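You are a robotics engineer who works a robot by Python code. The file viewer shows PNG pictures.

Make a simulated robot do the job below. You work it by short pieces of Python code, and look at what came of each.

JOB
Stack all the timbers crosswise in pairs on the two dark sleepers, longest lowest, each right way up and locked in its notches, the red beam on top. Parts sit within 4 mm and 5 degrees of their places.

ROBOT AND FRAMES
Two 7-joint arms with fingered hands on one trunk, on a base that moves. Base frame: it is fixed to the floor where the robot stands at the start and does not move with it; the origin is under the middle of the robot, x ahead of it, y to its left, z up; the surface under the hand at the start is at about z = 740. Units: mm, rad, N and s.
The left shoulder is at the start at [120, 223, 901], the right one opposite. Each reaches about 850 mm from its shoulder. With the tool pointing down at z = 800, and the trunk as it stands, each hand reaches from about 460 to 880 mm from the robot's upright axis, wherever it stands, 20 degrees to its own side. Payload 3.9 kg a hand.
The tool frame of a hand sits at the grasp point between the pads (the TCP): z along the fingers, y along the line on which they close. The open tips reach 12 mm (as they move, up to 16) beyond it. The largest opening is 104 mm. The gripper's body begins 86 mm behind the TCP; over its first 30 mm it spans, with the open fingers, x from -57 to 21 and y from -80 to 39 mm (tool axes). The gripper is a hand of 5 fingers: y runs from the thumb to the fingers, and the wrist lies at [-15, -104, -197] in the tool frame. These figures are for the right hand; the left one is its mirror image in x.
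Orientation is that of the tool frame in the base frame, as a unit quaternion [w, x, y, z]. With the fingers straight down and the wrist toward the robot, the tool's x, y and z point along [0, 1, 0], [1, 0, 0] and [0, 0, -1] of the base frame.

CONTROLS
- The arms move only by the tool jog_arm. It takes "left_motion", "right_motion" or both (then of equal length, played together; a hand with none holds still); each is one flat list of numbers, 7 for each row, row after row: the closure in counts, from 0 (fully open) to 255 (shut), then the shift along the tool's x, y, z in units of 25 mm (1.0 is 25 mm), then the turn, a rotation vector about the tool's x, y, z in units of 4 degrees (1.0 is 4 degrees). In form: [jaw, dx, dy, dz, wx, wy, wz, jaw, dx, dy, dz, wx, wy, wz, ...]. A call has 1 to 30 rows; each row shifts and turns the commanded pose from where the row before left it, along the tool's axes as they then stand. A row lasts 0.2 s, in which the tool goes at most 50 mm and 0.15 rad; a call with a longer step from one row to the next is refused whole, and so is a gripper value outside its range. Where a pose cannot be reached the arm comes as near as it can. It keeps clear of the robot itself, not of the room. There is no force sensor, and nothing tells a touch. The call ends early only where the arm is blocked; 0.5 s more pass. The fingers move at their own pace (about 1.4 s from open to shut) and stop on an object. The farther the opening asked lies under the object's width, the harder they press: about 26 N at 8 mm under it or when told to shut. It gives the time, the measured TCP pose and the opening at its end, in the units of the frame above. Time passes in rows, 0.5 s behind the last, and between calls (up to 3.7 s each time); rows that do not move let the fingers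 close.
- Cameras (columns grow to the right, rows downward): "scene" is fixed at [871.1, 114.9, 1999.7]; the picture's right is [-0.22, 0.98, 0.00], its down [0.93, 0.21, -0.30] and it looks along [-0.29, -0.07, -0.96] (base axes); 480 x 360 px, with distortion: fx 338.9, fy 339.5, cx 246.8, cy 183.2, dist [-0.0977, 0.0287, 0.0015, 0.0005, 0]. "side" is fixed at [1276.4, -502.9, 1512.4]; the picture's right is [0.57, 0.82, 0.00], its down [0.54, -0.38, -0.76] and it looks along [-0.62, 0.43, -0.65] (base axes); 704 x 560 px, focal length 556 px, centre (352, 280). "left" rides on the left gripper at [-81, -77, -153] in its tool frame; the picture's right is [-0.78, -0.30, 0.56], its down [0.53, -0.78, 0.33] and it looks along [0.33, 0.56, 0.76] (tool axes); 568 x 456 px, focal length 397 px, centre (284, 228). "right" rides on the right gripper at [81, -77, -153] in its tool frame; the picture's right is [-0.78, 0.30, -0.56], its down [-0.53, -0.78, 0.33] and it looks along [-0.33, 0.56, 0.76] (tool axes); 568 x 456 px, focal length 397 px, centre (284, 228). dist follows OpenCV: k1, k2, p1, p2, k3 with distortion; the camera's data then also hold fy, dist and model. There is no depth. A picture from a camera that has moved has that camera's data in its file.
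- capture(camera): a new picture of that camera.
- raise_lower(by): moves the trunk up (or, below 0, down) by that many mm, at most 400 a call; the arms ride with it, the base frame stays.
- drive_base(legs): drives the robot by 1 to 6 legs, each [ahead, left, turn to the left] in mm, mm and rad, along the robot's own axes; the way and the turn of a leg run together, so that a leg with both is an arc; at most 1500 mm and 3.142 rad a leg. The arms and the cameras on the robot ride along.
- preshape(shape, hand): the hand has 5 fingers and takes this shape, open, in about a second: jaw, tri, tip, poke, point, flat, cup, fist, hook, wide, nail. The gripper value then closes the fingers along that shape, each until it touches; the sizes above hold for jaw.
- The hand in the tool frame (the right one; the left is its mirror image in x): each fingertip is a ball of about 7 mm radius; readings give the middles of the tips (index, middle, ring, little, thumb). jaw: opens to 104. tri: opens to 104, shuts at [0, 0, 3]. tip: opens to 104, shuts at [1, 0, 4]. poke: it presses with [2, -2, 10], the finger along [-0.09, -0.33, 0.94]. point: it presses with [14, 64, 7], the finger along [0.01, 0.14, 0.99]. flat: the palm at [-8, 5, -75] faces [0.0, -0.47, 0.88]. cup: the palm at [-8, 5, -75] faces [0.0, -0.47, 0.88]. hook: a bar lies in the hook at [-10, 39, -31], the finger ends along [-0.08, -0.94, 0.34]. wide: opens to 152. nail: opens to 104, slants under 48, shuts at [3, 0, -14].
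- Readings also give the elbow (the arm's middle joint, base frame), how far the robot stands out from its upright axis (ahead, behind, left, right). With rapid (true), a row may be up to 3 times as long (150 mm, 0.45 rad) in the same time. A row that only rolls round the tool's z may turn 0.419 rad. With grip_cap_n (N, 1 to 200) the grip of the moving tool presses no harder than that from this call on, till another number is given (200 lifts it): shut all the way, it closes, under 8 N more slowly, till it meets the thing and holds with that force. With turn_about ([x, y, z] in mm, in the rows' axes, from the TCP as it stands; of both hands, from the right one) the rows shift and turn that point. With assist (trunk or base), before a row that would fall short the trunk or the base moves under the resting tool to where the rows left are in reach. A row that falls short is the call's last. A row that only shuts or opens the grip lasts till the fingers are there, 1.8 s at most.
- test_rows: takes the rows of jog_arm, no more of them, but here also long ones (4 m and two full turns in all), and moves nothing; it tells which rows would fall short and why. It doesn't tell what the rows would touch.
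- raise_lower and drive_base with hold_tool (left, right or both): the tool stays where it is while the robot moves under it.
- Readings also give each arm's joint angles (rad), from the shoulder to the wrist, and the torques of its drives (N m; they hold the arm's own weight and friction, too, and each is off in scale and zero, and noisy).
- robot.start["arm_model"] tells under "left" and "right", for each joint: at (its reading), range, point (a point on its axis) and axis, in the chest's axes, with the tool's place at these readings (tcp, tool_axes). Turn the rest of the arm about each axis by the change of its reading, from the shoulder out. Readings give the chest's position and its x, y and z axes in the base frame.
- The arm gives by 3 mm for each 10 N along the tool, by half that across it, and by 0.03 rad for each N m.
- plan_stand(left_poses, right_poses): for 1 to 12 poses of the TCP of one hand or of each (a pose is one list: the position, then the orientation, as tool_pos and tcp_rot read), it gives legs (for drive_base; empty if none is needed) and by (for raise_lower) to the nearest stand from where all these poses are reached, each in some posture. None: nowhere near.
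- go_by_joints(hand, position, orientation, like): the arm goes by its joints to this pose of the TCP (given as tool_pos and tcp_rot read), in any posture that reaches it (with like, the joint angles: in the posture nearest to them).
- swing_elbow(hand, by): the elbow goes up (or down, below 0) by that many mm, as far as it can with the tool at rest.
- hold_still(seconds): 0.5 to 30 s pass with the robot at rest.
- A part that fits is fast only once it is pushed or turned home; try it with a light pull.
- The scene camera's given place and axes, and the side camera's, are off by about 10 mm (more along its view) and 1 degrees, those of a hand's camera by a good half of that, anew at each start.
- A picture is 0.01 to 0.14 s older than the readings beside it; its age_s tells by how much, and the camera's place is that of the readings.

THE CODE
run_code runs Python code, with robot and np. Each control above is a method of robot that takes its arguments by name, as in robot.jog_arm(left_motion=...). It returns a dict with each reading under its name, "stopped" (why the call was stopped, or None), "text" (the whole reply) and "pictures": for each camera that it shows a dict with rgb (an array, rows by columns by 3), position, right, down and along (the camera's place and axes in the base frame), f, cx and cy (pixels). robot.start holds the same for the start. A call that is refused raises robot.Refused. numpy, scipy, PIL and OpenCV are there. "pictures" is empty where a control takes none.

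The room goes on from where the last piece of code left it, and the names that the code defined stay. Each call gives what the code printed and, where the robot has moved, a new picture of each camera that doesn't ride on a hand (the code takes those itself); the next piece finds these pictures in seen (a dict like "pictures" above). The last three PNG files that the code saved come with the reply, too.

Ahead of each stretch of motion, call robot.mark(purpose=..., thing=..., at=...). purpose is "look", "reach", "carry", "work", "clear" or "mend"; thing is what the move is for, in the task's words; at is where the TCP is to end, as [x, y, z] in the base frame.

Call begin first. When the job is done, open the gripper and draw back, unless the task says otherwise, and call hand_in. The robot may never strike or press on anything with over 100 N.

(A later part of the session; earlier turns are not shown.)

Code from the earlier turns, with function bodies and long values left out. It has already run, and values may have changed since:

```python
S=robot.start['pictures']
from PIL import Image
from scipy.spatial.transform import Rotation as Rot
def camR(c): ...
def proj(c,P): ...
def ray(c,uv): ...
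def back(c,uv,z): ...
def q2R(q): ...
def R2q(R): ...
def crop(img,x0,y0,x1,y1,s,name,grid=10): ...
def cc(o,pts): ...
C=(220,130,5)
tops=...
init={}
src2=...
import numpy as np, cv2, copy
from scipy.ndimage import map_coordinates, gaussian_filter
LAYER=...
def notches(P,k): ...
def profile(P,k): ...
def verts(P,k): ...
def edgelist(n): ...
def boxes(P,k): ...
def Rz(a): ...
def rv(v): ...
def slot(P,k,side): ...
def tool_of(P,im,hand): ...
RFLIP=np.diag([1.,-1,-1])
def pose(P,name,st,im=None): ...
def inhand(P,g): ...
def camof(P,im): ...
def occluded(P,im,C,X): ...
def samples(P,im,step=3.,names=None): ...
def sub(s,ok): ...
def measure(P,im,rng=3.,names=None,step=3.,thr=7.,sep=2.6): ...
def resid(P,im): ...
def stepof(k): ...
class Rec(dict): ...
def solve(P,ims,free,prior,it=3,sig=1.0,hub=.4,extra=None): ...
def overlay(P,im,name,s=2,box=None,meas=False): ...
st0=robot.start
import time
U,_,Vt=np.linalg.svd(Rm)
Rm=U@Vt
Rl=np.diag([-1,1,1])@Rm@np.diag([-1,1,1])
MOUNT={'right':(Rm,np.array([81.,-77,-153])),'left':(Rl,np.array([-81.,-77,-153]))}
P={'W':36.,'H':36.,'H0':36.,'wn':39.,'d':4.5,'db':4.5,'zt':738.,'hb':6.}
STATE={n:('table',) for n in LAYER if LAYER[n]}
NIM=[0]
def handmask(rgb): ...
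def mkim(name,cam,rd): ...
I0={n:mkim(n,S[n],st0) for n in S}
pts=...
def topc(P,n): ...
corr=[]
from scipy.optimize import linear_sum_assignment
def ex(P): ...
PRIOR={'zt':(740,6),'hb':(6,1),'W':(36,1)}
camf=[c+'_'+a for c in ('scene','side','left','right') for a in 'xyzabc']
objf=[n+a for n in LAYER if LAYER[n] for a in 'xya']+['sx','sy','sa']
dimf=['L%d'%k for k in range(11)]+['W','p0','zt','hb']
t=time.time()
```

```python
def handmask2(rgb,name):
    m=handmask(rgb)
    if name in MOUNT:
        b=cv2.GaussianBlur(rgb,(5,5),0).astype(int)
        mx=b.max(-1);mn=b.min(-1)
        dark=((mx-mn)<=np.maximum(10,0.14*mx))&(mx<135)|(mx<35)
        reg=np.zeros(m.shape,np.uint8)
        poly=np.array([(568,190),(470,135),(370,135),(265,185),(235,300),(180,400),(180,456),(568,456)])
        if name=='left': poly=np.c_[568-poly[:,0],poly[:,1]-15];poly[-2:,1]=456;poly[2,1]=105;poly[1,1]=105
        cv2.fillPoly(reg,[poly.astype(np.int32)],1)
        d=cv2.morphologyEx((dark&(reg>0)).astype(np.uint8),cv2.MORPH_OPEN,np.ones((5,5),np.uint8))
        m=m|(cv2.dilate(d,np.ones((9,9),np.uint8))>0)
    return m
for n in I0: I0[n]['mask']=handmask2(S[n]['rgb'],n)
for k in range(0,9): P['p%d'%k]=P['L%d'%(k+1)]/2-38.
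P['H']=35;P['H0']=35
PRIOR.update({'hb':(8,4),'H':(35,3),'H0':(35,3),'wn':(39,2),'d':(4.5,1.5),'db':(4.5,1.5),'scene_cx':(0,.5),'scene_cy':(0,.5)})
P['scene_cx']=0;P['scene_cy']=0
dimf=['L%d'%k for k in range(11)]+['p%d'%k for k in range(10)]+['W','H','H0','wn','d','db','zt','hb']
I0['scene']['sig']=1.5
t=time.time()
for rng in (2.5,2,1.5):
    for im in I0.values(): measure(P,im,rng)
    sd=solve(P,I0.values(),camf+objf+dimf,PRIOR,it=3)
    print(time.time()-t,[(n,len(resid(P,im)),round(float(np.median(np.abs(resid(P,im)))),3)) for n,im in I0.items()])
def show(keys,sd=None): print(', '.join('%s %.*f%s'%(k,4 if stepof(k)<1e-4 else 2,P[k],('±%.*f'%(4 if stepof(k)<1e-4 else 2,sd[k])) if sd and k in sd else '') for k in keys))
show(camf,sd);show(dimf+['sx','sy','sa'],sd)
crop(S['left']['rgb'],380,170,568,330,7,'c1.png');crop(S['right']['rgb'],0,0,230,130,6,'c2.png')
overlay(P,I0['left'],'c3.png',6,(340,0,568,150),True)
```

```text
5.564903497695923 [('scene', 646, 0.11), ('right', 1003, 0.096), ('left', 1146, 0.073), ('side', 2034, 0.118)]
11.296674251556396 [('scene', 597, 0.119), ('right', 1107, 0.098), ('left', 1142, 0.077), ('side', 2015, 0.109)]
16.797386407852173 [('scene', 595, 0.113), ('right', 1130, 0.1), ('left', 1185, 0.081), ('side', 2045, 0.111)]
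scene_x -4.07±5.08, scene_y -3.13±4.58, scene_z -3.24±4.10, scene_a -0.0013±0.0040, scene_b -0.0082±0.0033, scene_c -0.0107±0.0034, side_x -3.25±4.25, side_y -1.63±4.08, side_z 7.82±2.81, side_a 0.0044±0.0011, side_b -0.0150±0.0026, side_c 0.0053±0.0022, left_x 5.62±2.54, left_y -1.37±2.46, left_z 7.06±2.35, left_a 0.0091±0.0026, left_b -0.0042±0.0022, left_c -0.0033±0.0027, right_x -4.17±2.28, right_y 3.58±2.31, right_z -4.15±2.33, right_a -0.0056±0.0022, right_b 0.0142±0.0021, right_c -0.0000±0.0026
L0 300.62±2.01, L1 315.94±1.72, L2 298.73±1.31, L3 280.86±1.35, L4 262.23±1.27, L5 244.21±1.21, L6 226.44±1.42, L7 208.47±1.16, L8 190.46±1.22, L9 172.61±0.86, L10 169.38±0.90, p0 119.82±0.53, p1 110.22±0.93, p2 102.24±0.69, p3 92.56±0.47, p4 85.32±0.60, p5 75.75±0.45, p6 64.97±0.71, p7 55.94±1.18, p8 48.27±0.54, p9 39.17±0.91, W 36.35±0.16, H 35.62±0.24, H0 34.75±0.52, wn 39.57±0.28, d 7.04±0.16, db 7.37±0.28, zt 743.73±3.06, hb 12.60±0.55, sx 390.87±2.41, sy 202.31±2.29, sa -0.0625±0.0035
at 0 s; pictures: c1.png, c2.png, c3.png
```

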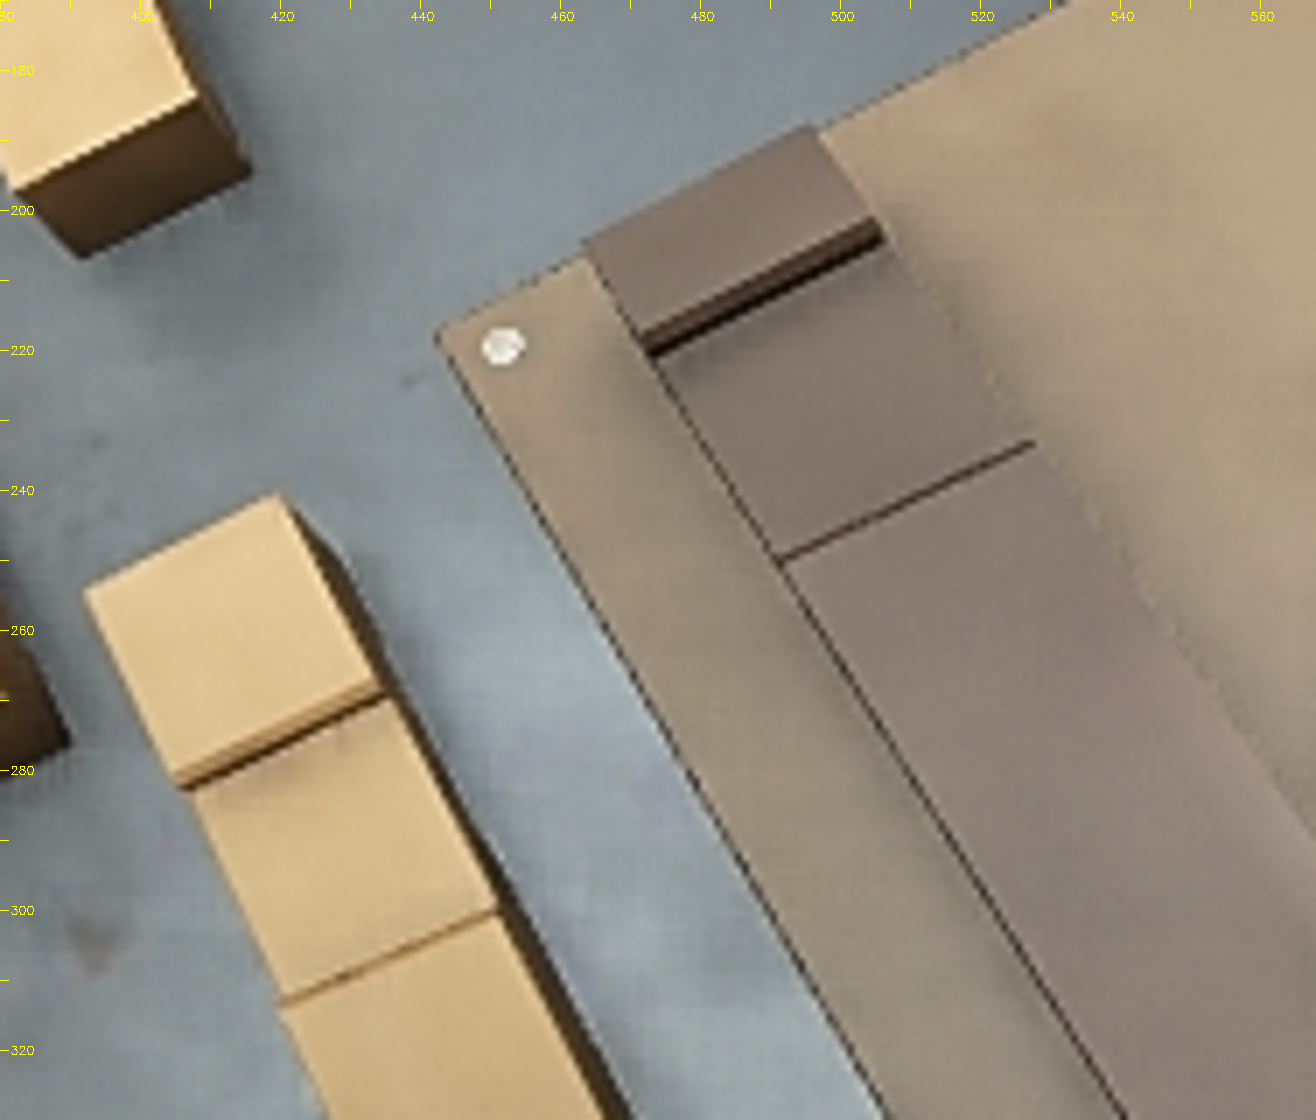

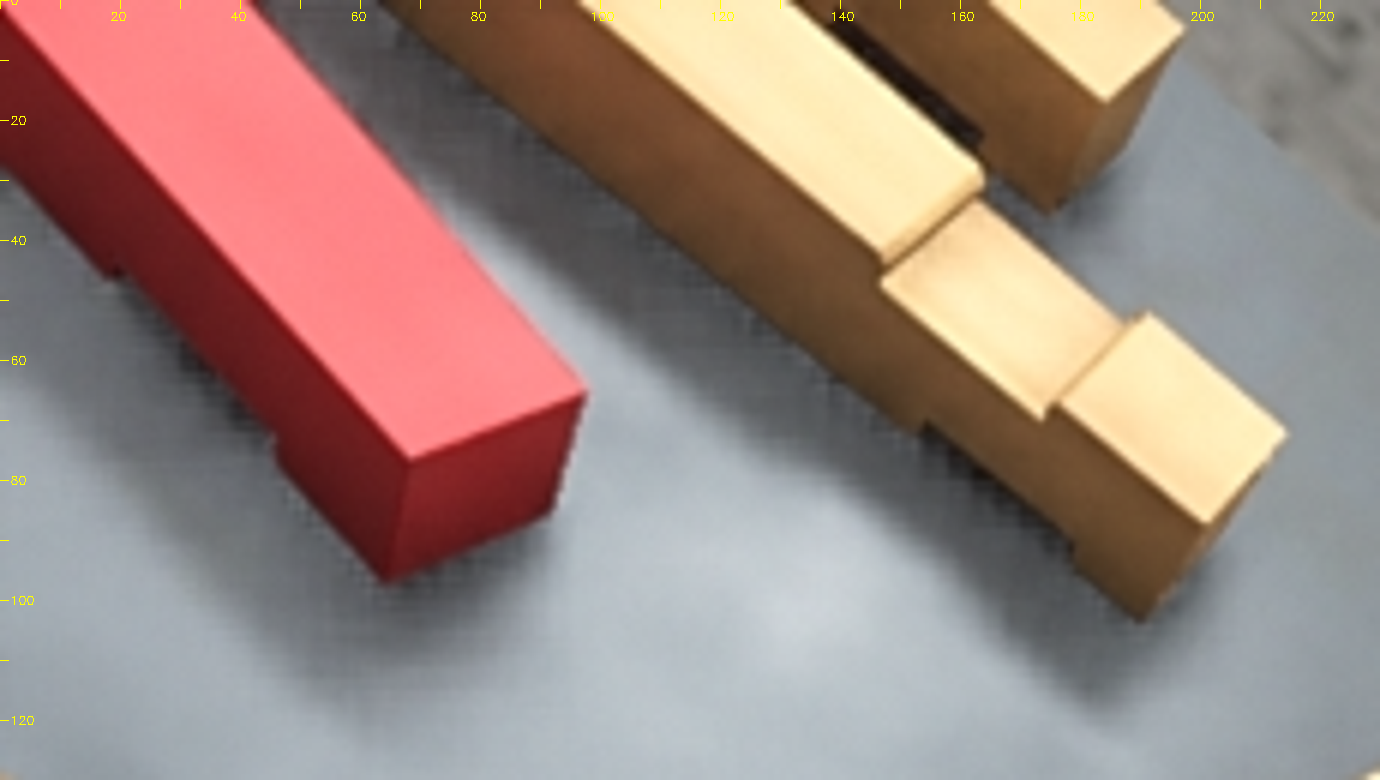

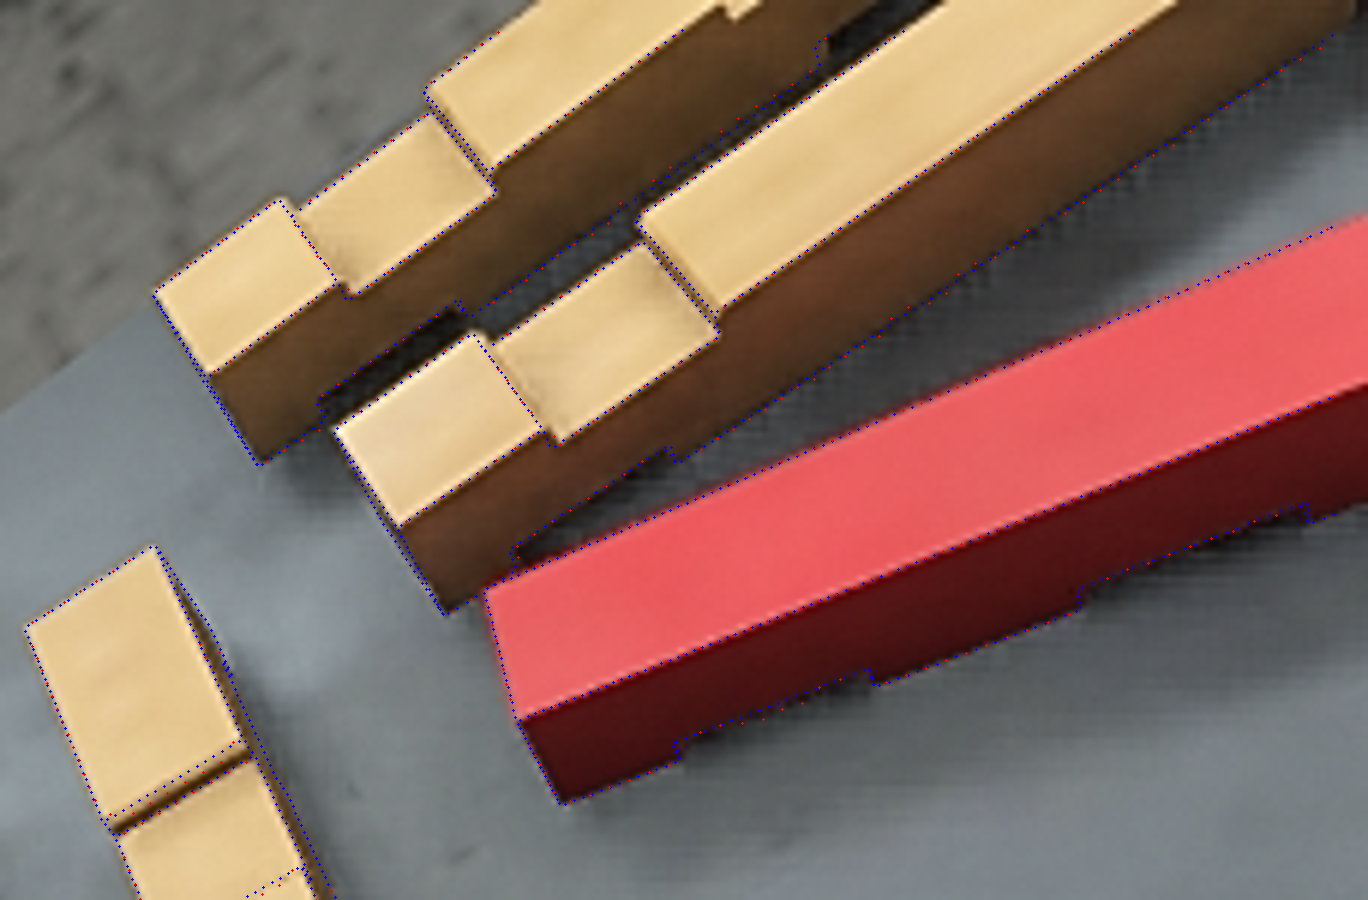

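```python
for n in sorted(LAYER,key=LAYER.get):
    if LAYER[n]: print(n,LAYER[n],round(P[n+'x'],1),round(P[n+'y'],1),round(np.degrees(P[n+'a']),1))
R0=np.array([[0,1,0],[1,0,0],[0,0,-1.]])
def Rdown(yaw): return Rz(yaw)@R0
def pz(p,yaw): return [float(x) for x in p]+[float(x) for x in R2q(Rdown(yaw))]
r=robot.plan_stand(right_poses=[pz([P['T4x'],P['T4y'],768],np.pi/2)]);print(r)
for n in sorted(LAYER,key=LAYER.get):
    if not LAYER[n]: continue
    h='right' if P[n+'y']<180 else 'left'
    a=P[n+'a']
    for yaw in ([a-np.pi/2] if a>1 else [a+np.pi/2,a-np.pi/2]):
        r=robot.plan_stand(**{h+'_poses':[pz([P[n+'x'],P[n+'y'],768],yaw)]})
        print(n,h,round(np.degrees(yaw)),r.get('legs'),r.get('by'))
```

```text
T4 1 588.1 -319.9 -0.5
T16 1 387.7 417.8 -3.7
T3 2 524.6 -402.5 -3.7
T9 2 609.7 -107.3 -3.7
T8 3 646.6 -187.7 -5.7
T17 3 369.8 540.0 -8.0
T14 4 669.0 456.2 -3.6
T11 4 755.0 168.2 86.3
T6 5 361.5 -175.3 3.2
T5 5 779.5 -417.2 86.0
T18 6 484.3 614.2 -12.0
T1 6 246.8 -364.3 86.6
T15 7 775.9 522.1 5.0
T12 7 834.1 207.7 86.8
T7 8 318.4 -44.8 13.6
T2 8 325.2 -367.8 86.3
T10 9 696.2 -30.6 -21.2
T13 9 704.1 373.4 -7.2
RED 10 672.3 219.3 72.1
{'stopped': None, 'text': 'legs: [[0.0, -75.0, 0.0]]\nby: 0.0', 'legs': [[0.0, -75.0, 0.0]], 'by': 0.0, 'pictures': {}}
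T4 right 90 [[0.0, -75.0, 0.0]] 0.0
T4 right -90 [] 0.0
T16 left 86 [] 0.0
T16 left -94 [] 0.0
T3 right 86 [] 0.0
T3 right -94 [] 0.0
T9 right 86 [] 0.0
T9 right -94 [[0.0, 75.0, 0.0]] 0.0
T8 right 84 [[0.0, 0.0, 0.262]] 0.0
T8 right -96 [[0.0, 0.0, 0.262]] 0.0
T17 left 82 [] 0.0
T17 left -98 [] 0.0
T14 left 86 [[0.0, 0.0, -0.262]] 0.0
T14 left -94 [[150.0, 375.0, 0.0]] 100.0
T11 right -4 [[75.0, 150.0, 0.0], [0.0, 0.0, 0.262]] 100.0
T6 right 93 [] 0.0
T6 right -87 [] 0.0
T5 right -4 [[75.0, -75.0, 0.0], [0.0, 0.0, 0.262]] 100.0
T18 left 78 [] 0.0
T18 left -102 [[0.0, 225.0, 0.0]] 0.0
T1 right -3 [[0.0, 75.0, 0.0]] 0.0
T15 left 95 [[150.0, 225.0, 0.0], [0.0, 0.0, -0.524]] 200.0
T15 left -85 [[225.0, 375.0, 0.0], [0.0, 0.0, -0.262]] 200.0
T12 left -3 [[75.0, 0.0, 0.0], [0.0, 0.0, -0.524]] 100.0
T7 right 104 [] 0.0
T7 right -76 [] 0.0
T2 right -4 [[-75.0, 0.0, 0.0]] 0.0
T10 right 69 [[0.0, 0.0, 0.262]] 0.0
T10 right -111 [[75.0, 75.0, 0.0], [0.0, 0.0, 0.524]] 100.0
T13 left 83 [[0.0, 0.0, -0.262]] 0.0
T13 left -97 [[75.0, 225.0, 0.0], [0.0, 0.0, -0.524]] 100.0
RED left -18 [] 0.0
at 0 s; pictures: scene, side
```

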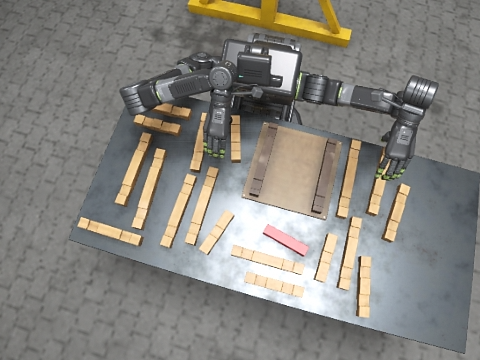

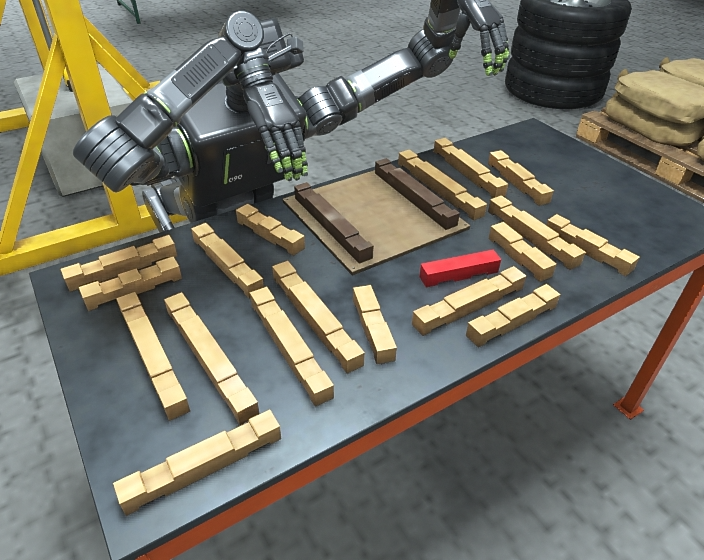

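```python
src3=r'''
AM=robot.start['arm_model']
def fk(h,q):
    m=AM[h];R=np.eye(3);t=np.zeros(3);pts=[];axs=[]
    for i in range(7):
        a=np.array(m['axis'][i]);a/=np.linalg.norm(a);p=np.array(m['point'][i])
        pts.append(R@p+t);axs.append(R@a)
        Ri=rv(a*(q[i]-m['at'][i]));t=R@(p-Ri@p)+t;R=R@Ri
    return R@np.array(m['tool_axes']).T,R@np.array(m['tcp'])+t,np.array(pts),np.array(axs)
def chest_of(rd): return np.array(rd['chest axes']).T,np.array(rd['chest position'])
def rows_from(R,t,way,jaws):
    """way: list of (R,t) poses after each row"""
    out=[]
    for (R1,t1),j in zip(way,jaws):
        d=R.T@(t1-t)/25.;w=Rot.from_matrix(R.T@R1).as_rotvec()/np.radians(4)
        out+=[float(j)]+[float(x) for x in d]+[float(x) for x in w];R,t=R1,t1
    return out
'''
open('lib3.py','w').write(src3);exec(src3)
for h in ('left','right'):
    R,t,pts,axs=fk(h,np.zeros(7));print(h,np.round(pts,1),np.round(axs,2),np.round(t,1),np.round(R,2))
R,t=I0['right']['rd']['right']
r=robot.test_rows(right_motion=rows_from(R,t,[(Rdown(np.pi/2),np.array([588,-320,900.])),(Rdown(np.pi/2),np.array([588,-320,770.]))],[0,0]));print(r)
r=robot.test_rows(right_motion=rows_from(R,t,[(Rdown(-np.pi/2),np.array([588,-320,900.])),(Rdown(-np.pi/2),np.array([588,-320,770.]))],[0,0]));print(r)
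r=robot.test_rows(right_motion=rows_from(R,t,[(Rdown(0),np.array([500,200,900.])),(Rdown(0),np.array([500,200,800.]))],[0,0]));print(r)
```

```text
left [[ 3.740e+01  1.522e+02  2.000e-01]
 [ 3.740e+01  2.217e+02  4.000e-01]
 [ 3.760e+01  2.217e+02 -9.790e+01]
 [ 5.820e+01  2.220e+02 -3.272e+02]
 [ 3.840e+01  2.222e+02 -4.240e+02]
 [ 3.890e+01  2.224e+02 -6.296e+02]
 [ 3.910e+01  2.225e+02 -6.846e+02]] [[ 0. -1. -0.]
 [ 1.  0.  0.]
 [-0. -0.  1.]
 [ 0. -1. -0.]
 [-0. -0.  1.]
 [ 0. -1. -0.]
 [-0. -0.  1.]] [   4.1  207.7 -850.1] [[-0.   0.8 -0.6]
 [ 1.   0.   0. ]
 [ 0.  -0.6 -0.8]]
right [[ 3.760e+01 -1.549e+02 -3.000e-01]
 [ 3.770e+01 -2.244e+02 -4.000e-01]
 [ 3.800e+01 -2.243e+02 -9.870e+01]
 [ 5.860e+01 -2.239e+02 -3.280e+02]
 [ 3.890e+01 -2.238e+02 -4.248e+02]
 [ 3.940e+01 -2.234e+02 -6.304e+02]
 [ 3.960e+01 -2.234e+02 -6.854e+02]] [[ 0. -1. -0.]
 [-1. -0. -0.]
 [ 0.  0. -1.]
 [ 0. -1. -0.]
 [ 0.  0. -1.]
 [ 0. -1. -0.]
 [ 0.  0. -1.]] [   4.7 -208.1 -850.8] [[-0.   0.8 -0.6]
 [ 1.   0.   0. ]
 [ 0.  -0.6 -0.8]]
{'stopped': None, 'text': 'right hand would fall short: row 1, 2 (row 1: joint 7 at its end (1 is at the shoulder); short by 141.0 mm and 0.698 rad; another posture of the arm reaches the last pose; with assist the robot looks for a place from which the rows are in reach)\nright fingertips at the last pose, as now bent (base frame): [[580.0, -263.0, 768.0], [597.0, -262.0, 767.0], [614.0, -262.0, 771.0], [629.0, -264.0, 790.0], [586.0, -380.0, 769.0]]', 'right hand would fall short': 'row 1, 2 (row 1: joint 7 at its end (1 is at the shoulder); short by 141.0 mm and 0.698 rad; another posture of the arm reaches the last pose; with assist the robot looks for a place from which the rows are in reach)', 'right fingertips at the last pose, as now bent (base frame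)': [[580.0, -263.0, 768.0], [597.0, -262.0, 767.0], [614.0, -262.0, 771.0], [629.0, -264.0, 790.0], [586.0, -380.0, 769.0]], 'pictures': {}}
{'stopped': None, 'text': 'every row is in reach\nright fingertips at the last pose, as now bent (base frame): [[592.0, -379.0, 768.0], [575.0, -380.0, 767.0], [558.0, -380.0, 771.0], [543.0, -378.0, 790.0], [586.0, -262.0, 769.0]]', 'every row is in reach': '', 'right fingertips at the last pose, as now bent (base frame)': [[592.0, -379.0, 768.0], [575.0, -380.0, 767.0], [558.0, -380.0, 771.0], [543.0, -378.0, 790.0], [586.0, -262.0, 769.0]], 'pictures': {}}
{'stopped': None, 'text': 'every row is in reach\nright fingertips at the last pose, as now bent (base frame): [[556.0, 205.0, 799.0], [557.0, 188.0, 798.0], [557.0, 171.0, 802.0], [555.0, 156.0, 821.0], [439.0, 199.0, 799.0]]', 'every row is in reach': '', 'right fingertips at the last pose, as now bent (base frame)': [[556.0, 205.0, 799.0], [557.0, 188.0, 798.0], [557.0, 171.0, 802.0], [555.0, 156.0, 821.0], [439.0, 199.0, 799.0]], 'pictures': {}}
at 0 s; pictures: scene, side
```

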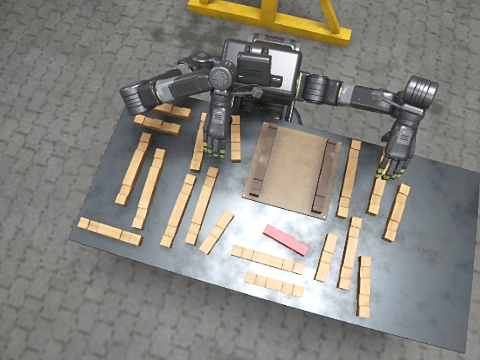

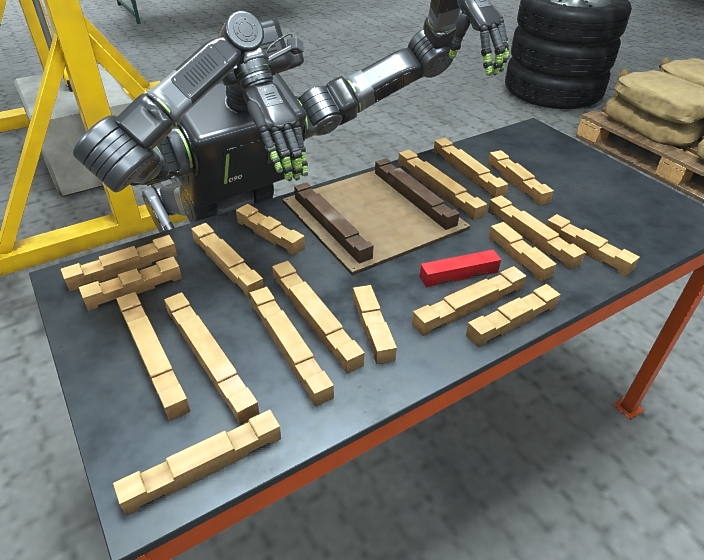

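```python
cs=camof(P,I0['scene']);cd=camof(P,I0['side'])
print('table',np.round(back(cs,np.array([(207,717),(1393,1060),(1440,520),(800,350)])/3,P['zt'])))
print('table',np.round(back(cd,np.array([(59,546),(1066,237),(225,1118)])/2,P['zt'])))
print('gantry',np.round(back(cs,np.array([(566,38),(1045,140)])/3,0)))
print('board',np.round(back(cd,cc(C,[(313,348),(662,712),(1250,480)]),P['zt']+P['hb']),1))
src4=r'''
LIM={h:np.array(AM[h]['range']) for h in AM}
def ik(h,R,t,q0,pull=None,it=60):
    """R,t in the chest's axes; damped steps with a pull toward the middle of the ranges"""
    q=np.array(q0,float);lo,hi=LIM[h].T
    for i in range(it):
        Rc,tc,pts,axs=fk(h,q)
        e=np.r_[(t-tc)/300,cv2.Rodrigues(R@Rc.T)[0].ravel()]
        J=np.vstack([np.cross(axs,tc-pts).T/300,axs.T])
        Jp=J.T@np.linalg.inv(J@J.T+1e-3*np.eye(6))
        dq=Jp@e
        if pull is not None and i<it-10: dq+=(np.eye(7)-np.linalg.pinv(J)@J)@(pull-q)*.3
        dq*=min(1,.3/np.abs(dq).max());q=np.clip(q+dq,lo,hi)
        if np.abs(dq).max()<2e-4: break
    Rc,tc,pts,axs=fk(h,q)
    return q,np.linalg.norm(t-tc)+300*np.linalg.norm(cv2.Rodrigues(R@Rc.T)[0]),pts
'''
open('lib4.py','w').write(src4);exec(src4)
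a=overlay(P,I0['side'],None,3,(60,0,520,260))
Rc,tc=chest_of(st0)
for p in [(0,0,0),(100,0,0),(0,0,-200),(100,0,-200),(37,222,0),(37,-222,0),(100,150,0),(100,-150,0),(100,150,-200),(100,-150,-200)]:
    u=((proj(cd,Rc@np.array(p)+tc)[0]-[60,0])*3).astype(int);cv2.circle(a,tuple(map(int,u)),4,(255,0,0),-1);cv2.putText(a,str(p),tuple(map(int,u)),0,.45,(255,255,0),1)
Image.fromarray(a).save('c1.png')
```

```text
table [[ 840. -575.  744.]
 [ 934.  916.  744.]
 [ 240.  960.  744.]
 [ 184.   56.  744.]]
table [[ 148. -532.  744.]
 [ 243.  955.  744.]
 [ 836. -574.  744.]]
gantry [[-971. -722.    0.]
 [-915.  495.   -0.]]
board [[221.   45.3 756.3]
 [547.7  26.  756.3]
 [567.4 352.8 756.3]]
at 0 s; pictures: c1.png
```

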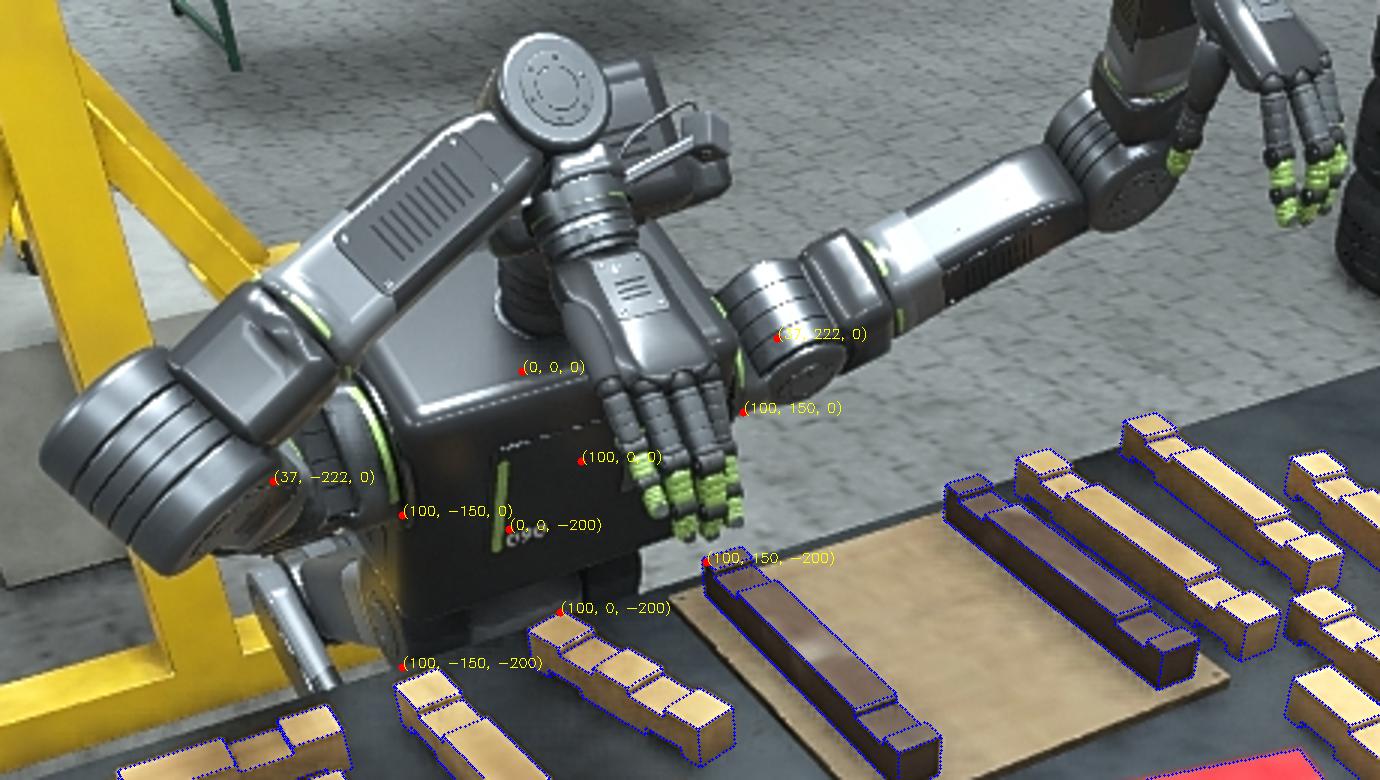

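```python
robot.mark(purpose='reach',thing='longest timber',at=[588,-320,769])
rd=robot.raise_lower(by=240,hold_tool='both');print(rd['text'])
```

```text
time: 4.2
left_tool_pos: [429.1, 426.6, 1077.8]
left_tcp_rot: [-0.001, 0.707, 0.707, -0.002]
left_gripper_width: 103.5
left_shape: jaw
left_fingertips: [[-6.0, 57.6, 3.3], [11.3, 59.3, 4.6], [28.0, 60.0, -0.2], [43.0, 57.0, -18.4], [0.1, -59.1, 1.6]]
left_joint angles: [2.227, 1.517, -1.887, 1.955, 1.438, -1.257, 0.459]
left_joint torques: [5.77, -7.23, 5.87, -0.81, -0.34, 0.5, -0.02]
left_elbow: [55.2, 547.9, 1193.9]
right_tool_pos: [433.0, -53.5, 990.7]
right_tcp_rot: [0.0, 0.707, 0.707, -0.002]
right_gripper_width: 103.4
right_shape: jaw
right_fingertips: [[5.4, 58.1, 3.1], [-10.8, 59.2, 3.8], [-28.0, 58.3, -0.3], [-43.1, 56.8, -19.3], [-0.1, -58.2, 1.6]]
right_joint angles: [1.712, 0.532, -1.641, 2.119, -2.147, 1.529, -1.527]
right_joint torques: [14.62, -0.12, 5.97, 0.1, -0.51, 0.11, 0.02]
right_elbow: [313.0, -373.5, 1204.0]
trunk travel left (down, up): [-294.0, 98.0]
robot x, y, heading: [1.7, -1.1, 0.001]
stands out: [509.0, 372.0, 615.0, 433.0]
chest position: [-19.3, 1.3, 1178.0]
chest axes: [[0.9993, -0.0001, -0.0376], [0.0, 1.0, -0.0015], [0.0376, 0.0015, 0.9993]]
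at 4 s; pictures: scene, side
```

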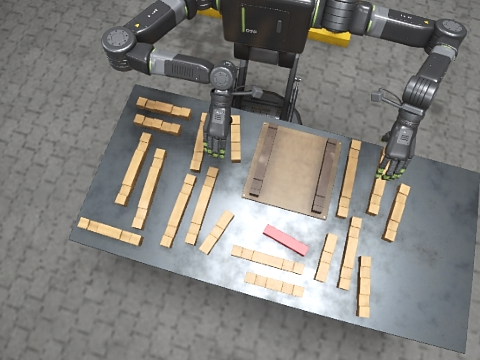

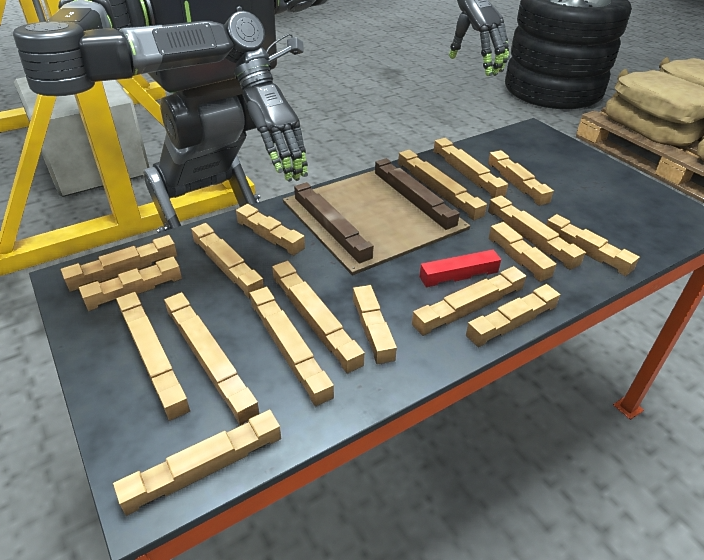

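```python
print(seen.keys())
def mark3(img,c,pts,box,s):
    x0,y0,x1,y1=box
    a=np.array(Image.fromarray(img[y0:y1,x0:x1]).resize(((x1-x0)*s,(y1-y0)*s),Image.BICUBIC))
    a=(255*(a/255.)**.6).astype(np.uint8)
    for p in pts:
        u=((proj(c,p)[0]-[x0,y0])*s).astype(int);cv2.circle(a,tuple(map(int,u)),3,(255,0,0),-1);cv2.putText(a,str(p),tuple(map(int,u)),0,.4,(255,255,0),1)
    return a
pp=[(x,y,z) for x in (-100,0,100) for y in (-100,100) for z in (744,)]+[(0,0,900),(80,0,1000)]
Image.fromarray(mark3(seen['side']['rgb'],cd,pp,(100,0,360,250),5)).save('c1.png')
Image.fromarray(mark3(seen['scene']['rgb'],cs,pp,(190,0,350,150),8)).save('c2.png')
```

```text
dict_keys(['scene', 'side'])
at 4 s; pictures: c1.png, c2.png
```

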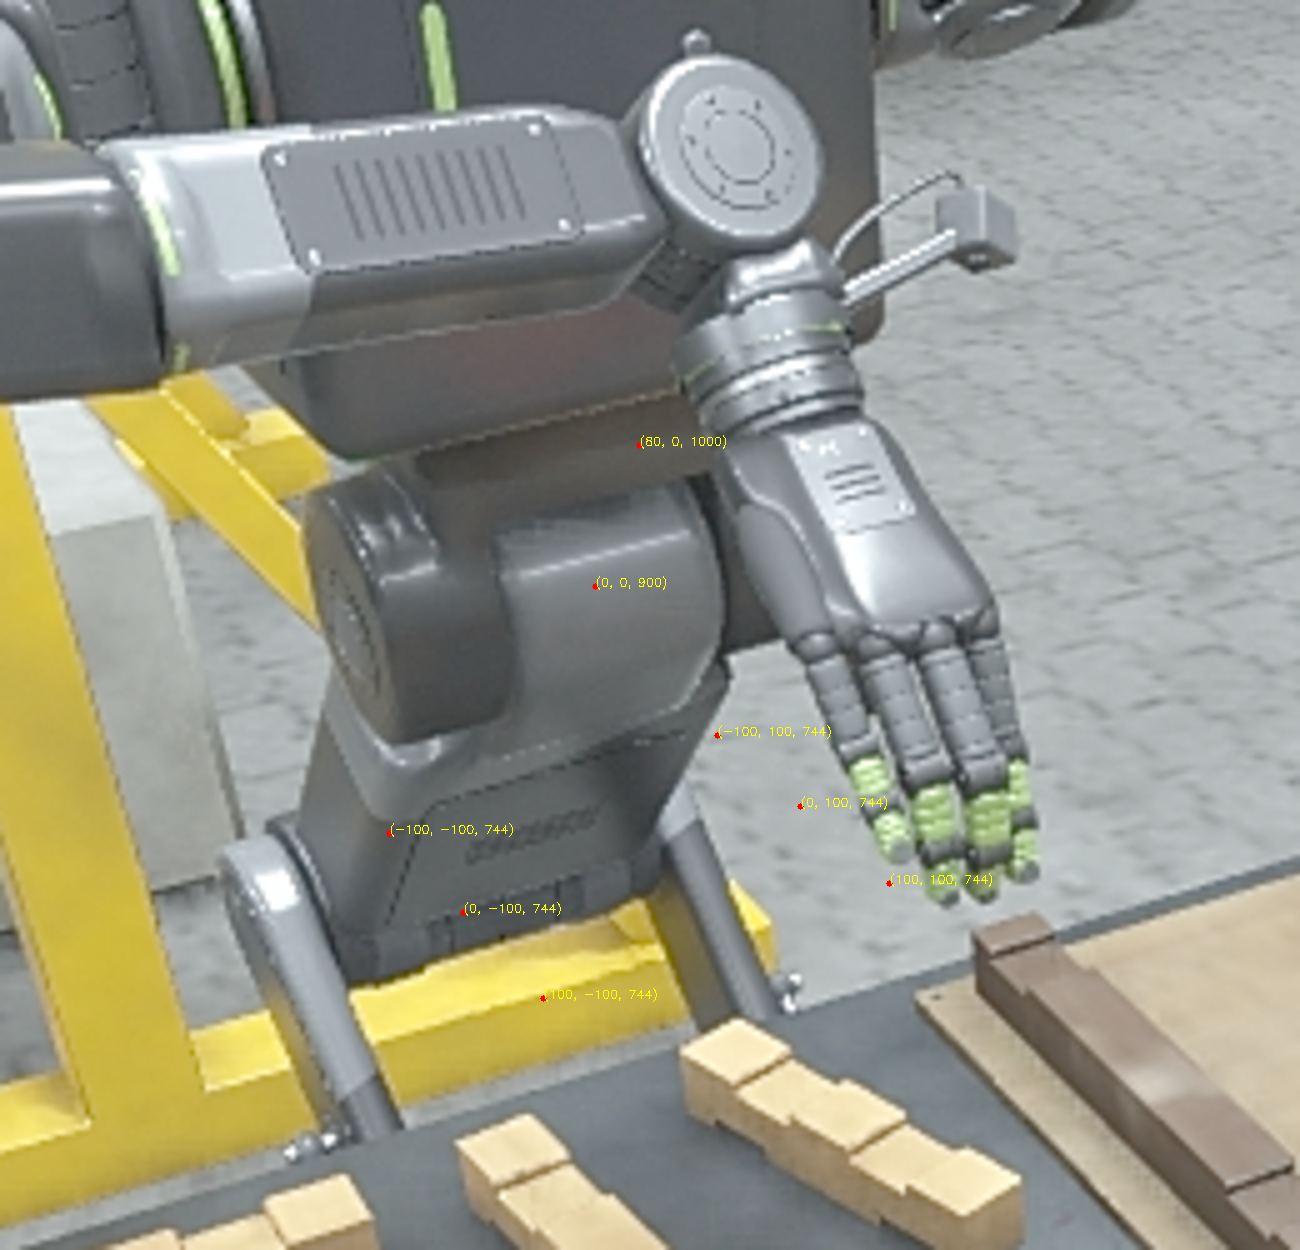

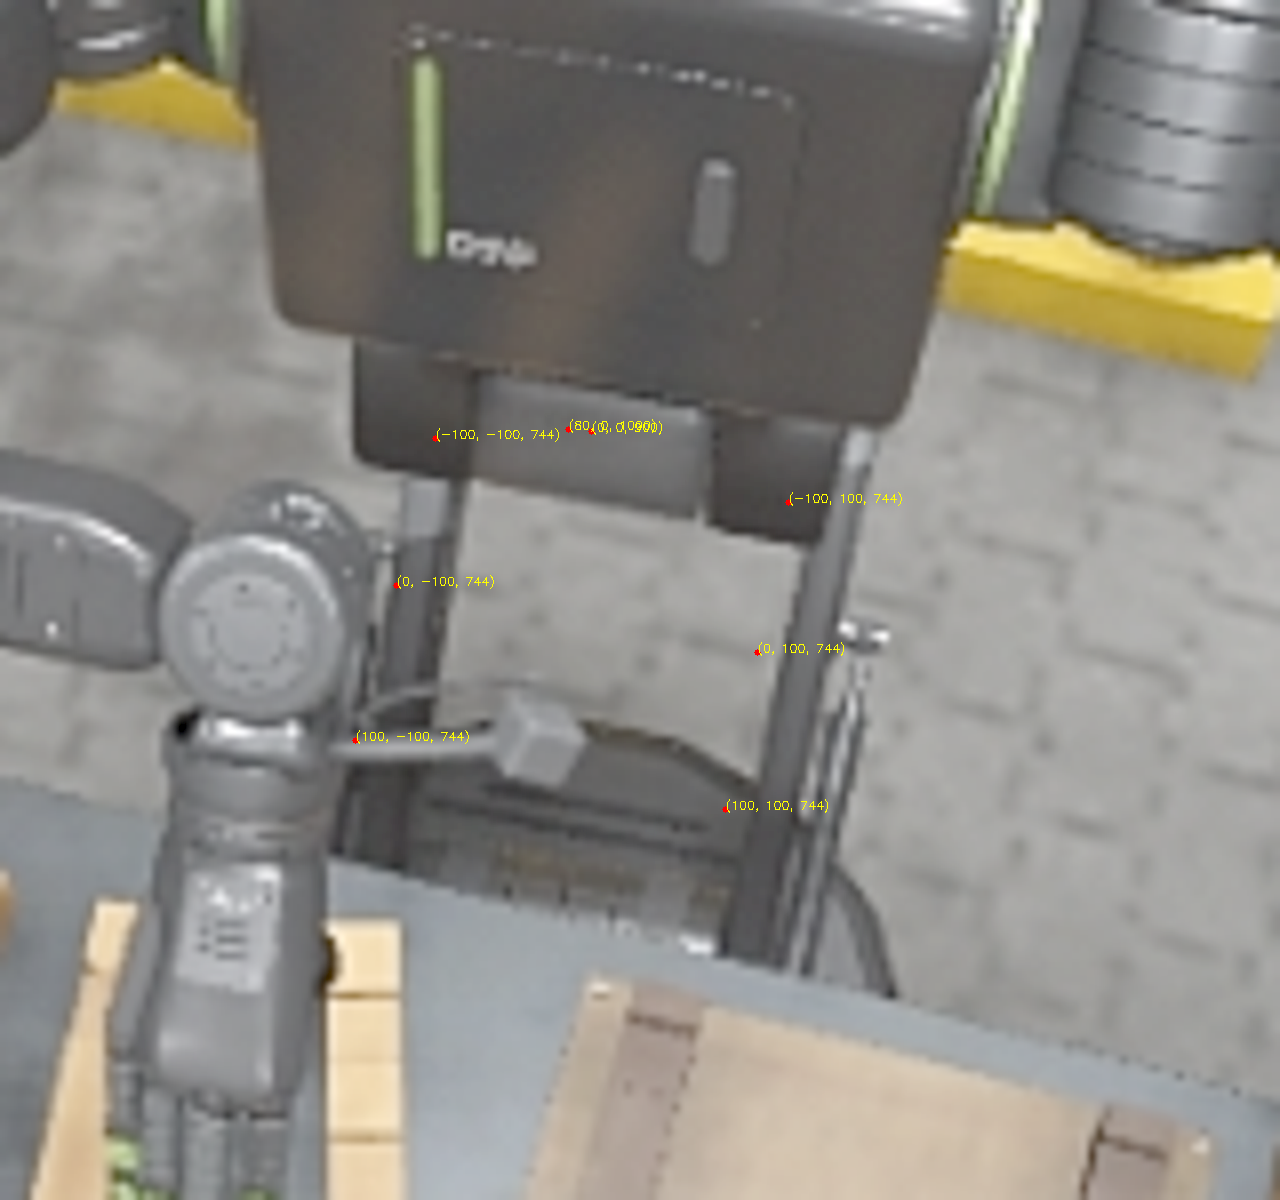

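```python
def onplane(c,uv,y):
    d=ray(c,uv)[0];return c['position']+d*(y-c['position'][1])/d[1]
print('waist',onplane(cd,[170,124],-125),'knee',onplane(cd,[152,180],-120),'thigh front',onplane(cd,[178,156],-95),onplane(cd,[174,196],-95))
src5=r'''
M=np.diag([1.,-1,1]);MX=np.diag([-1.,1,1])
RT0=np.array([[0,.8,-.6],[1,0,0],[0,-.6,-.8]])
def Rxs(a): c,s=np.cos(a),np.sin(a);o=np.zeros(a.shape+(3,3));o[...,0,0]=1;o[...,1,1]=c;o[...,2,2]=c;o[...,1,2]=-s;o[...,2,1]=s;return o
def boxd(p,lo,hi): return np.linalg.norm(np.maximum(np.maximum(np.array(lo)-p,p-np.array(hi)),0),axis=-1)
BODY=[((-100,-150,-180),(100,150,85)),((-80,-90,85),(130,90,350)),((-100,-130,-400),(75,130,-180))]
def bodyd(p): return np.min([boxd(p,*b) for b in BODY],0)
def aik(h,R,t,psi):
    """R (N,3,3), t (N,3) in chest axes, psi (K,) swivel: 0 elbow out level, >0 up. Gives q (N,K,7), elbow, clearance, wrist distance"""
    if h=='right': R=M@R@MX;t=t@M
    S_=np.array([37.5,223.,0]);W=t+R@np.array([15.,-104,-197]);v=W-S_;d=np.linalg.norm(v,axis=1);u=v/d[:,None]
    a,b=328.2,303.0;dd=np.clip(d,30,a+b-.01)
    al=(a*a-b*b+dd*dd)/(2*dd);r=np.sqrt(np.maximum(a*a-al*al,1e-6))
    e1=np.cross([0,0,1.],u);e1/=np.linalg.norm(e1,axis=1,keepdims=True);e2=np.cross(u,e1)
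    n=np.cos(psi)[None,:,None]*e1[:,None]+np.sin(psi)[None,:,None]*e2[:,None]
    E=S_+(al[:,None]*u)[:,None]+r[:,None,None]*n
    ua=(E-S_)/a;fa=W[:,None]-E;fa/=np.linalg.norm(fa,axis=-1,keepdims=True)
    ax=np.cross(ua,fa);ax/=np.linalg.norm(ax,axis=-1,keepdims=True)
    o1=np.arctan2(20.5,327.6);o2=np.arctan2(19.5,302.4)
    q4=np.arccos(np.clip((ua*fa).sum(-1),-1,1))+o1+o2
    U=ua*np.cos(o1)-np.cross(ax,ua)*np.sin(o1);Fv=fa*np.cos(o2)+np.cross(ax,fa)*np.sin(o2)
    q2=np.arcsin(U[...,1]);q1=np.arctan2(U[...,0],-U[...,2])
    y2=np.stack([-np.sin(q1)*np.sin(q2),np.cos(q2),np.cos(q1)*np.sin(q2)],-1);x2=np.stack([np.cos(q1),0*q1,np.sin(q1)],-1)
    q3=np.arctan2((ax*x2).sum(-1),-(ax*y2).sum(-1))
    R4=np.stack([np.cross(-ax,-Fv),-ax,-Fv],-1)
    Q=np.swapaxes(R4,-1,-2)@(R@RT0.T)[:,None]
    q6=-np.arccos(np.clip(Q[...,2,2],-1,1));q5=np.arctan2(Q[...,1,2],Q[...,0,2]);q7=np.arctan2(Q[...,2,1],-Q[...,2,0])
    q=np.stack([q1,q2,q3,q4,q5,q6,q7],-1)
    cl=np.min([bodyd(S_+f*(E-S_))-45 for f in (.45,.7,1)]+[bodyd(E+f*(W[:,None]-E))-45 for f in (.3,.6,1)],0)
    cl=np.minimum(cl,np.min([bodyd(t+R@np.array(p))-rr for p,rr in (((15,-50,-100),50),((-81,-77,-153),25),((160,0,0),25),((-160,0,0),25))],0)[:,None])
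    if h=='right': E=E@M
    return q,E,cl,d
LIMS=np.array(AM['left']['range'])
PSI=np.radians(np.array([-35,-20,-5,10,25.]))
CH=(np.array(rd['chest axes']).T,np.array(rd['chest position'])-np.array([1.7,-1.1,0]))
def score(h,R,t,stands,ch=None):
    ch=ch or CH
    Rs=np.array([Rz(a) for a in stands[:,2]])@ch[0];ts=np.array([Rz(a)@ch[1] for a in stands[:,2]])+np.c_[stands[:,:2],0*stands[:,0]]
    Rc=np.swapaxes(Rs,1,2)@R;tc=np.einsum('nji,nj->ni',Rs,t-ts)
    q,E,cl,d=aik(h,Rc,tc,PSI)
    m=np.minimum(q-LIMS[:,0],LIMS[:,1]-q).min(-1)
    s=np.minimum(np.minimum(m/.2,cl/25),(-q[...,5])/.3)
    s=np.sort(s,1)[:,-2]
    return np.minimum(s,(631-d)/22)
'''
open('lib5.py','w').write(src5);exec(src5)
for h in ('left','right'):
    Rc,tc=chest_of(rd);R=Rc.T@q2R(rd[h+'_tcp_rot']);t=Rc.T@(np.array(rd[h+'_tool_pos'])-tc)
    q,E,cl,d=aik(h,R[None],t[None],PSI);print(np.round(q[0],2),np.round(E[0]@Rc.T+tc),cl,d,rd[h+'_joint angles'])
```

```text
waist [  -3.62504184 -125.          913.46689377] knee [-335.97812553 -120.          591.35298427] thigh front [-94.46208799 -95.         777.31502569] [-221.39524204  -95.          583.50071779]
[[ 0.65  1.23 -0.06  1.94  1.22 -1.61  0.37]
 [ 0.86  1.44 -0.42  1.94  1.36 -1.4   0.43]
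 [ 2.88  1.46 -2.59  1.94  1.49 -1.18  0.46]
 [-3.1   1.26 -3.06  1.94  1.62 -0.96  0.47]
 [-3.09  1.05  3.06  1.94  1.78 -0.73  0.43]] [[  98.  533. 1098.]
 [  69.  548. 1154.]
 [  49.  549. 1215.]
 [  38.  536. 1278.]
 [  37.  510. 1337.]] [[166.89608869 173.55256306 173.97310293 168.12904922 156.41866453]] [389.67141061] [2.227, 1.517, -1.887, 1.955, 1.438, -1.257, 0.459]
[[ 1.08  0.37 -0.96  2.11  0.59 -1.98  1.15]
 [ 1.29  0.47 -1.19  2.11  0.77 -1.83  1.35]
 [ 1.53  0.53 -1.45  2.11  0.91 -1.66  1.51]
 [ 1.78  0.52 -1.72  2.11  1.03 -1.47  1.64]
 [ 2.02  0.46 -1.98  2.11  1.12 -1.26  1.76]] [[ 293. -323. 1029.]
 [ 306. -354. 1090.]
 [ 311. -369. 1156.]
 [ 308. -368. 1225.]
 [ 297. -351. 1291.]] [[ 89.65311772 103.85808901 110.51843022 109.17780758  99.92831256]] [347.46083413] [1.712, 0.532, -1.641, 2.119, -2.147, 1.529, -1.527]
at 4 s; pictures: none, as the robot has not moved
```

```python
xs=np.arange(-100,161,26.);ys=np.arange(-260,461,40.);hs=np.radians(np.arange(-40,41,10.))
ST=np.array([(x,y,a) for x in xs for y in ys for a in hs])
# room for the waist: table edge and stack
def room(S_):
    ok=np.ones(len(S_),bool)
    for px,py,lim in [(-60,110,0),(-60,-110,0),(75,125,1),(75,-125,1),(80,0,1)]:
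        X=S_[:,0]+px*np.cos(S_[:,2])-py*np.sin(S_[:,2]);Y=S_[:,1]+px*np.sin(S_[:,2])+py*np.cos(S_[:,2])
        edge=182+0.063*Y
        if lim==0: ok&=X<edge-50
        else: ok&=(X<edge+40)|(Y<0)|(Y>400); ok&=X<edge+100
    return ok
ST=ST[room(ST)];print(len(ST))
GZ=25.
def pickposes(n,yaw): return [(Rdown(yaw),np.array([P[n+'x'],P[n+'y'],P['zt']+GZ+dz])) for dz in (0,100)]
def placeposes(k,side,yaw):
    R,t=slot(P,k,side);return [(Rdown(yaw),t+[0,0,GZ+dz]) for dz in (0,70)]
def sc(h,ps): return np.min([score(h,R,t,ST) for R,t in ps],0)
def yaws(a):
    y=(a-np.pi/2+np.pi/2)%np.pi-np.pi/2
    return [y] if abs(y)<.8 else [y,y-np.sign(y)*np.pi]
PK={};PL={}
for h in('left','right'):
    for n in LAYER:
        if LAYER[n]:
            for y in yaws(P[n+'a']): PK[h,n,y]=sc(h,pickposes(n,y))
    for k in range(1,11):
        for side in ((-1,1) if k<10 else (1,)):
            for y in yaws(P['sa']+(np.pi/2 if k%2 else 0)): PL[h,k,side,y]=sc(h,placeposes(k,side,y))
for key,v in PK.items():
    if (v>1).sum() or v.max()>0: print(key[:2],round(np.degrees(key[2])),(v>1).sum(),round(v.max(),2),end=' | ')
print()
for key,v in PL.items():
    if key[1] in (1,2,9,10): print(key[:3],round(np.degrees(key[3])),(v>1).sum(),round(v.max(),2),end=' | ')
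```

```text
1594
('left', 'T4') 90 0 0.55 | ('left', 'T4') -90 161 3.33 | ('left', 'T16') 86 455 3.12 | ('left', 'T16') -94 817 3.53 | ('left', 'T3') 86 0 0.43 | ('left', 'T3') -94 153 3.15 | ('left', 'T9') 86 15 1.29 | ('left', 'T9') -94 283 3.6 | ('left', 'T8') 84 4 1.07 | ('left', 'T8') -96 143 3.6 | ('left', 'T17') 82 575 3.7 | ('left', 'T17') -98 612 3.53 | ('left', 'T14') 86 247 2.71 | ('left', 'T14') -94 183 3.58 | ('left', 'T11') -4 351 3.73 | ('left', 'T6') -87 558 3.31 | ('left', 'T6') 93 22 1.52 | ('left', 'T5') -4 7 2.82 | ('left', 'T18') 78 603 3.72 | ('left', 'T18') -102 400 3.46 | ('left', 'T1') -3 58 1.88 | ('left', 'T15') -85 38 3.58 | ('left', 'T15') 95 28 1.69 | ('left', 'T12') -3 109 3.35 | ('left', 'T7') -76 635 3.47 | ('left', 'T7') 104 67 1.83 | ('left', 'T2') -4 135 2.5 | ('left', 'T10') 69 149 2.19 | ('left', 'T10') -111 66 3.28 | ('left', 'T13') 83 212 2.64 | ('left', 'T13') -97 117 3.58 | ('left', 'RED') -18 687 3.74 | ('right', 'T4') 90 337 3.58 | ('right', 'T4') -90 341 2.81 | ('right', 'T16') 86 529 3.34 | ('right', 'T16') -94 13 1.28 | ('right', 'T3') 86 409 3.57 | ('right', 'T3') -94 368 3.02 | ('right', 'T9') 86 441 3.58 | ('right', 'T9') -94 248 2.29 | ('right', 'T8') 84 287 3.6 | ('right', 'T8') -96 197 2.38 | ('right', 'T17') 82 355 3.09 | ('right', 'T17') -98 10 1.57 | ('right', 'T14') 86 92 3.39 | ('right', 'T14') -94 0 0.66 | ('right', 'T11') -4 265 3.74 | ('right', 'T6') -87 412 3.0 | ('right', 'T6') 93 864 3.52 | ('right', 'T5') -4 166 3.49 | ('right', 'T18') 78 205 3.06 | ('right', 'T18') -102 0 0.74 | ('right', 'T1') -3 459 3.34 | ('right', 'T15') -85 0 0.35 | ('right', 'T15') 95 1 1.89 | ('right', 'T12') -3 71 3.51 | ('right', 'T7') -76 244 2.63 | ('right', 'T7') 104 911 3.49 | ('right', 'T2') -4 613 3.35 | ('right', 'T10') 69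 264 3.56 | ('right', 'T10') -111 34 1.66 | ('right', 'T13') 83 87 3.4 | ('right', 'T13') -97 0 0.87 | ('right', 'RED') -18 428 3.76 | 
('left', 1, -1) -4 414 3.32 | ('left', 1, 1) -4 1069 3.73 | ('left', 2, -1) 86 55 1.95 | ('left', 2, -1) -94 1024 3.51 | ('left', 2, 1) 86 251 2.61 | ('left', 2, 1) -94 979 3.52 | ('left', 9, -1) -4 521 3.6 | ('left', 9, 1) -4 783 3.63 | ('left', 10, 1) 86 28 1.67 | ('left', 10, 1) -94 908 3.45 | ('right', 1, -1) -4 234 3.22 | ('right', 1, 1) -4 780 3.71 | ('right', 2, -1) 86 1035 3.53 | ('right', 2, -1) -94 36 1.6 | ('right', 2, 1) 86 749 3.56 | ('right', 2, 1) -94 3 1.07 | ('right', 9, -1) -4 300 3.47 | ('right', 9, 1) -4 543 3.5 | ('right', 10, 1) 86 851 3.45 | ('right', 10, 1) -94 0 0.29 |
at 4 s; pictures: none, as the robot has not moved
```

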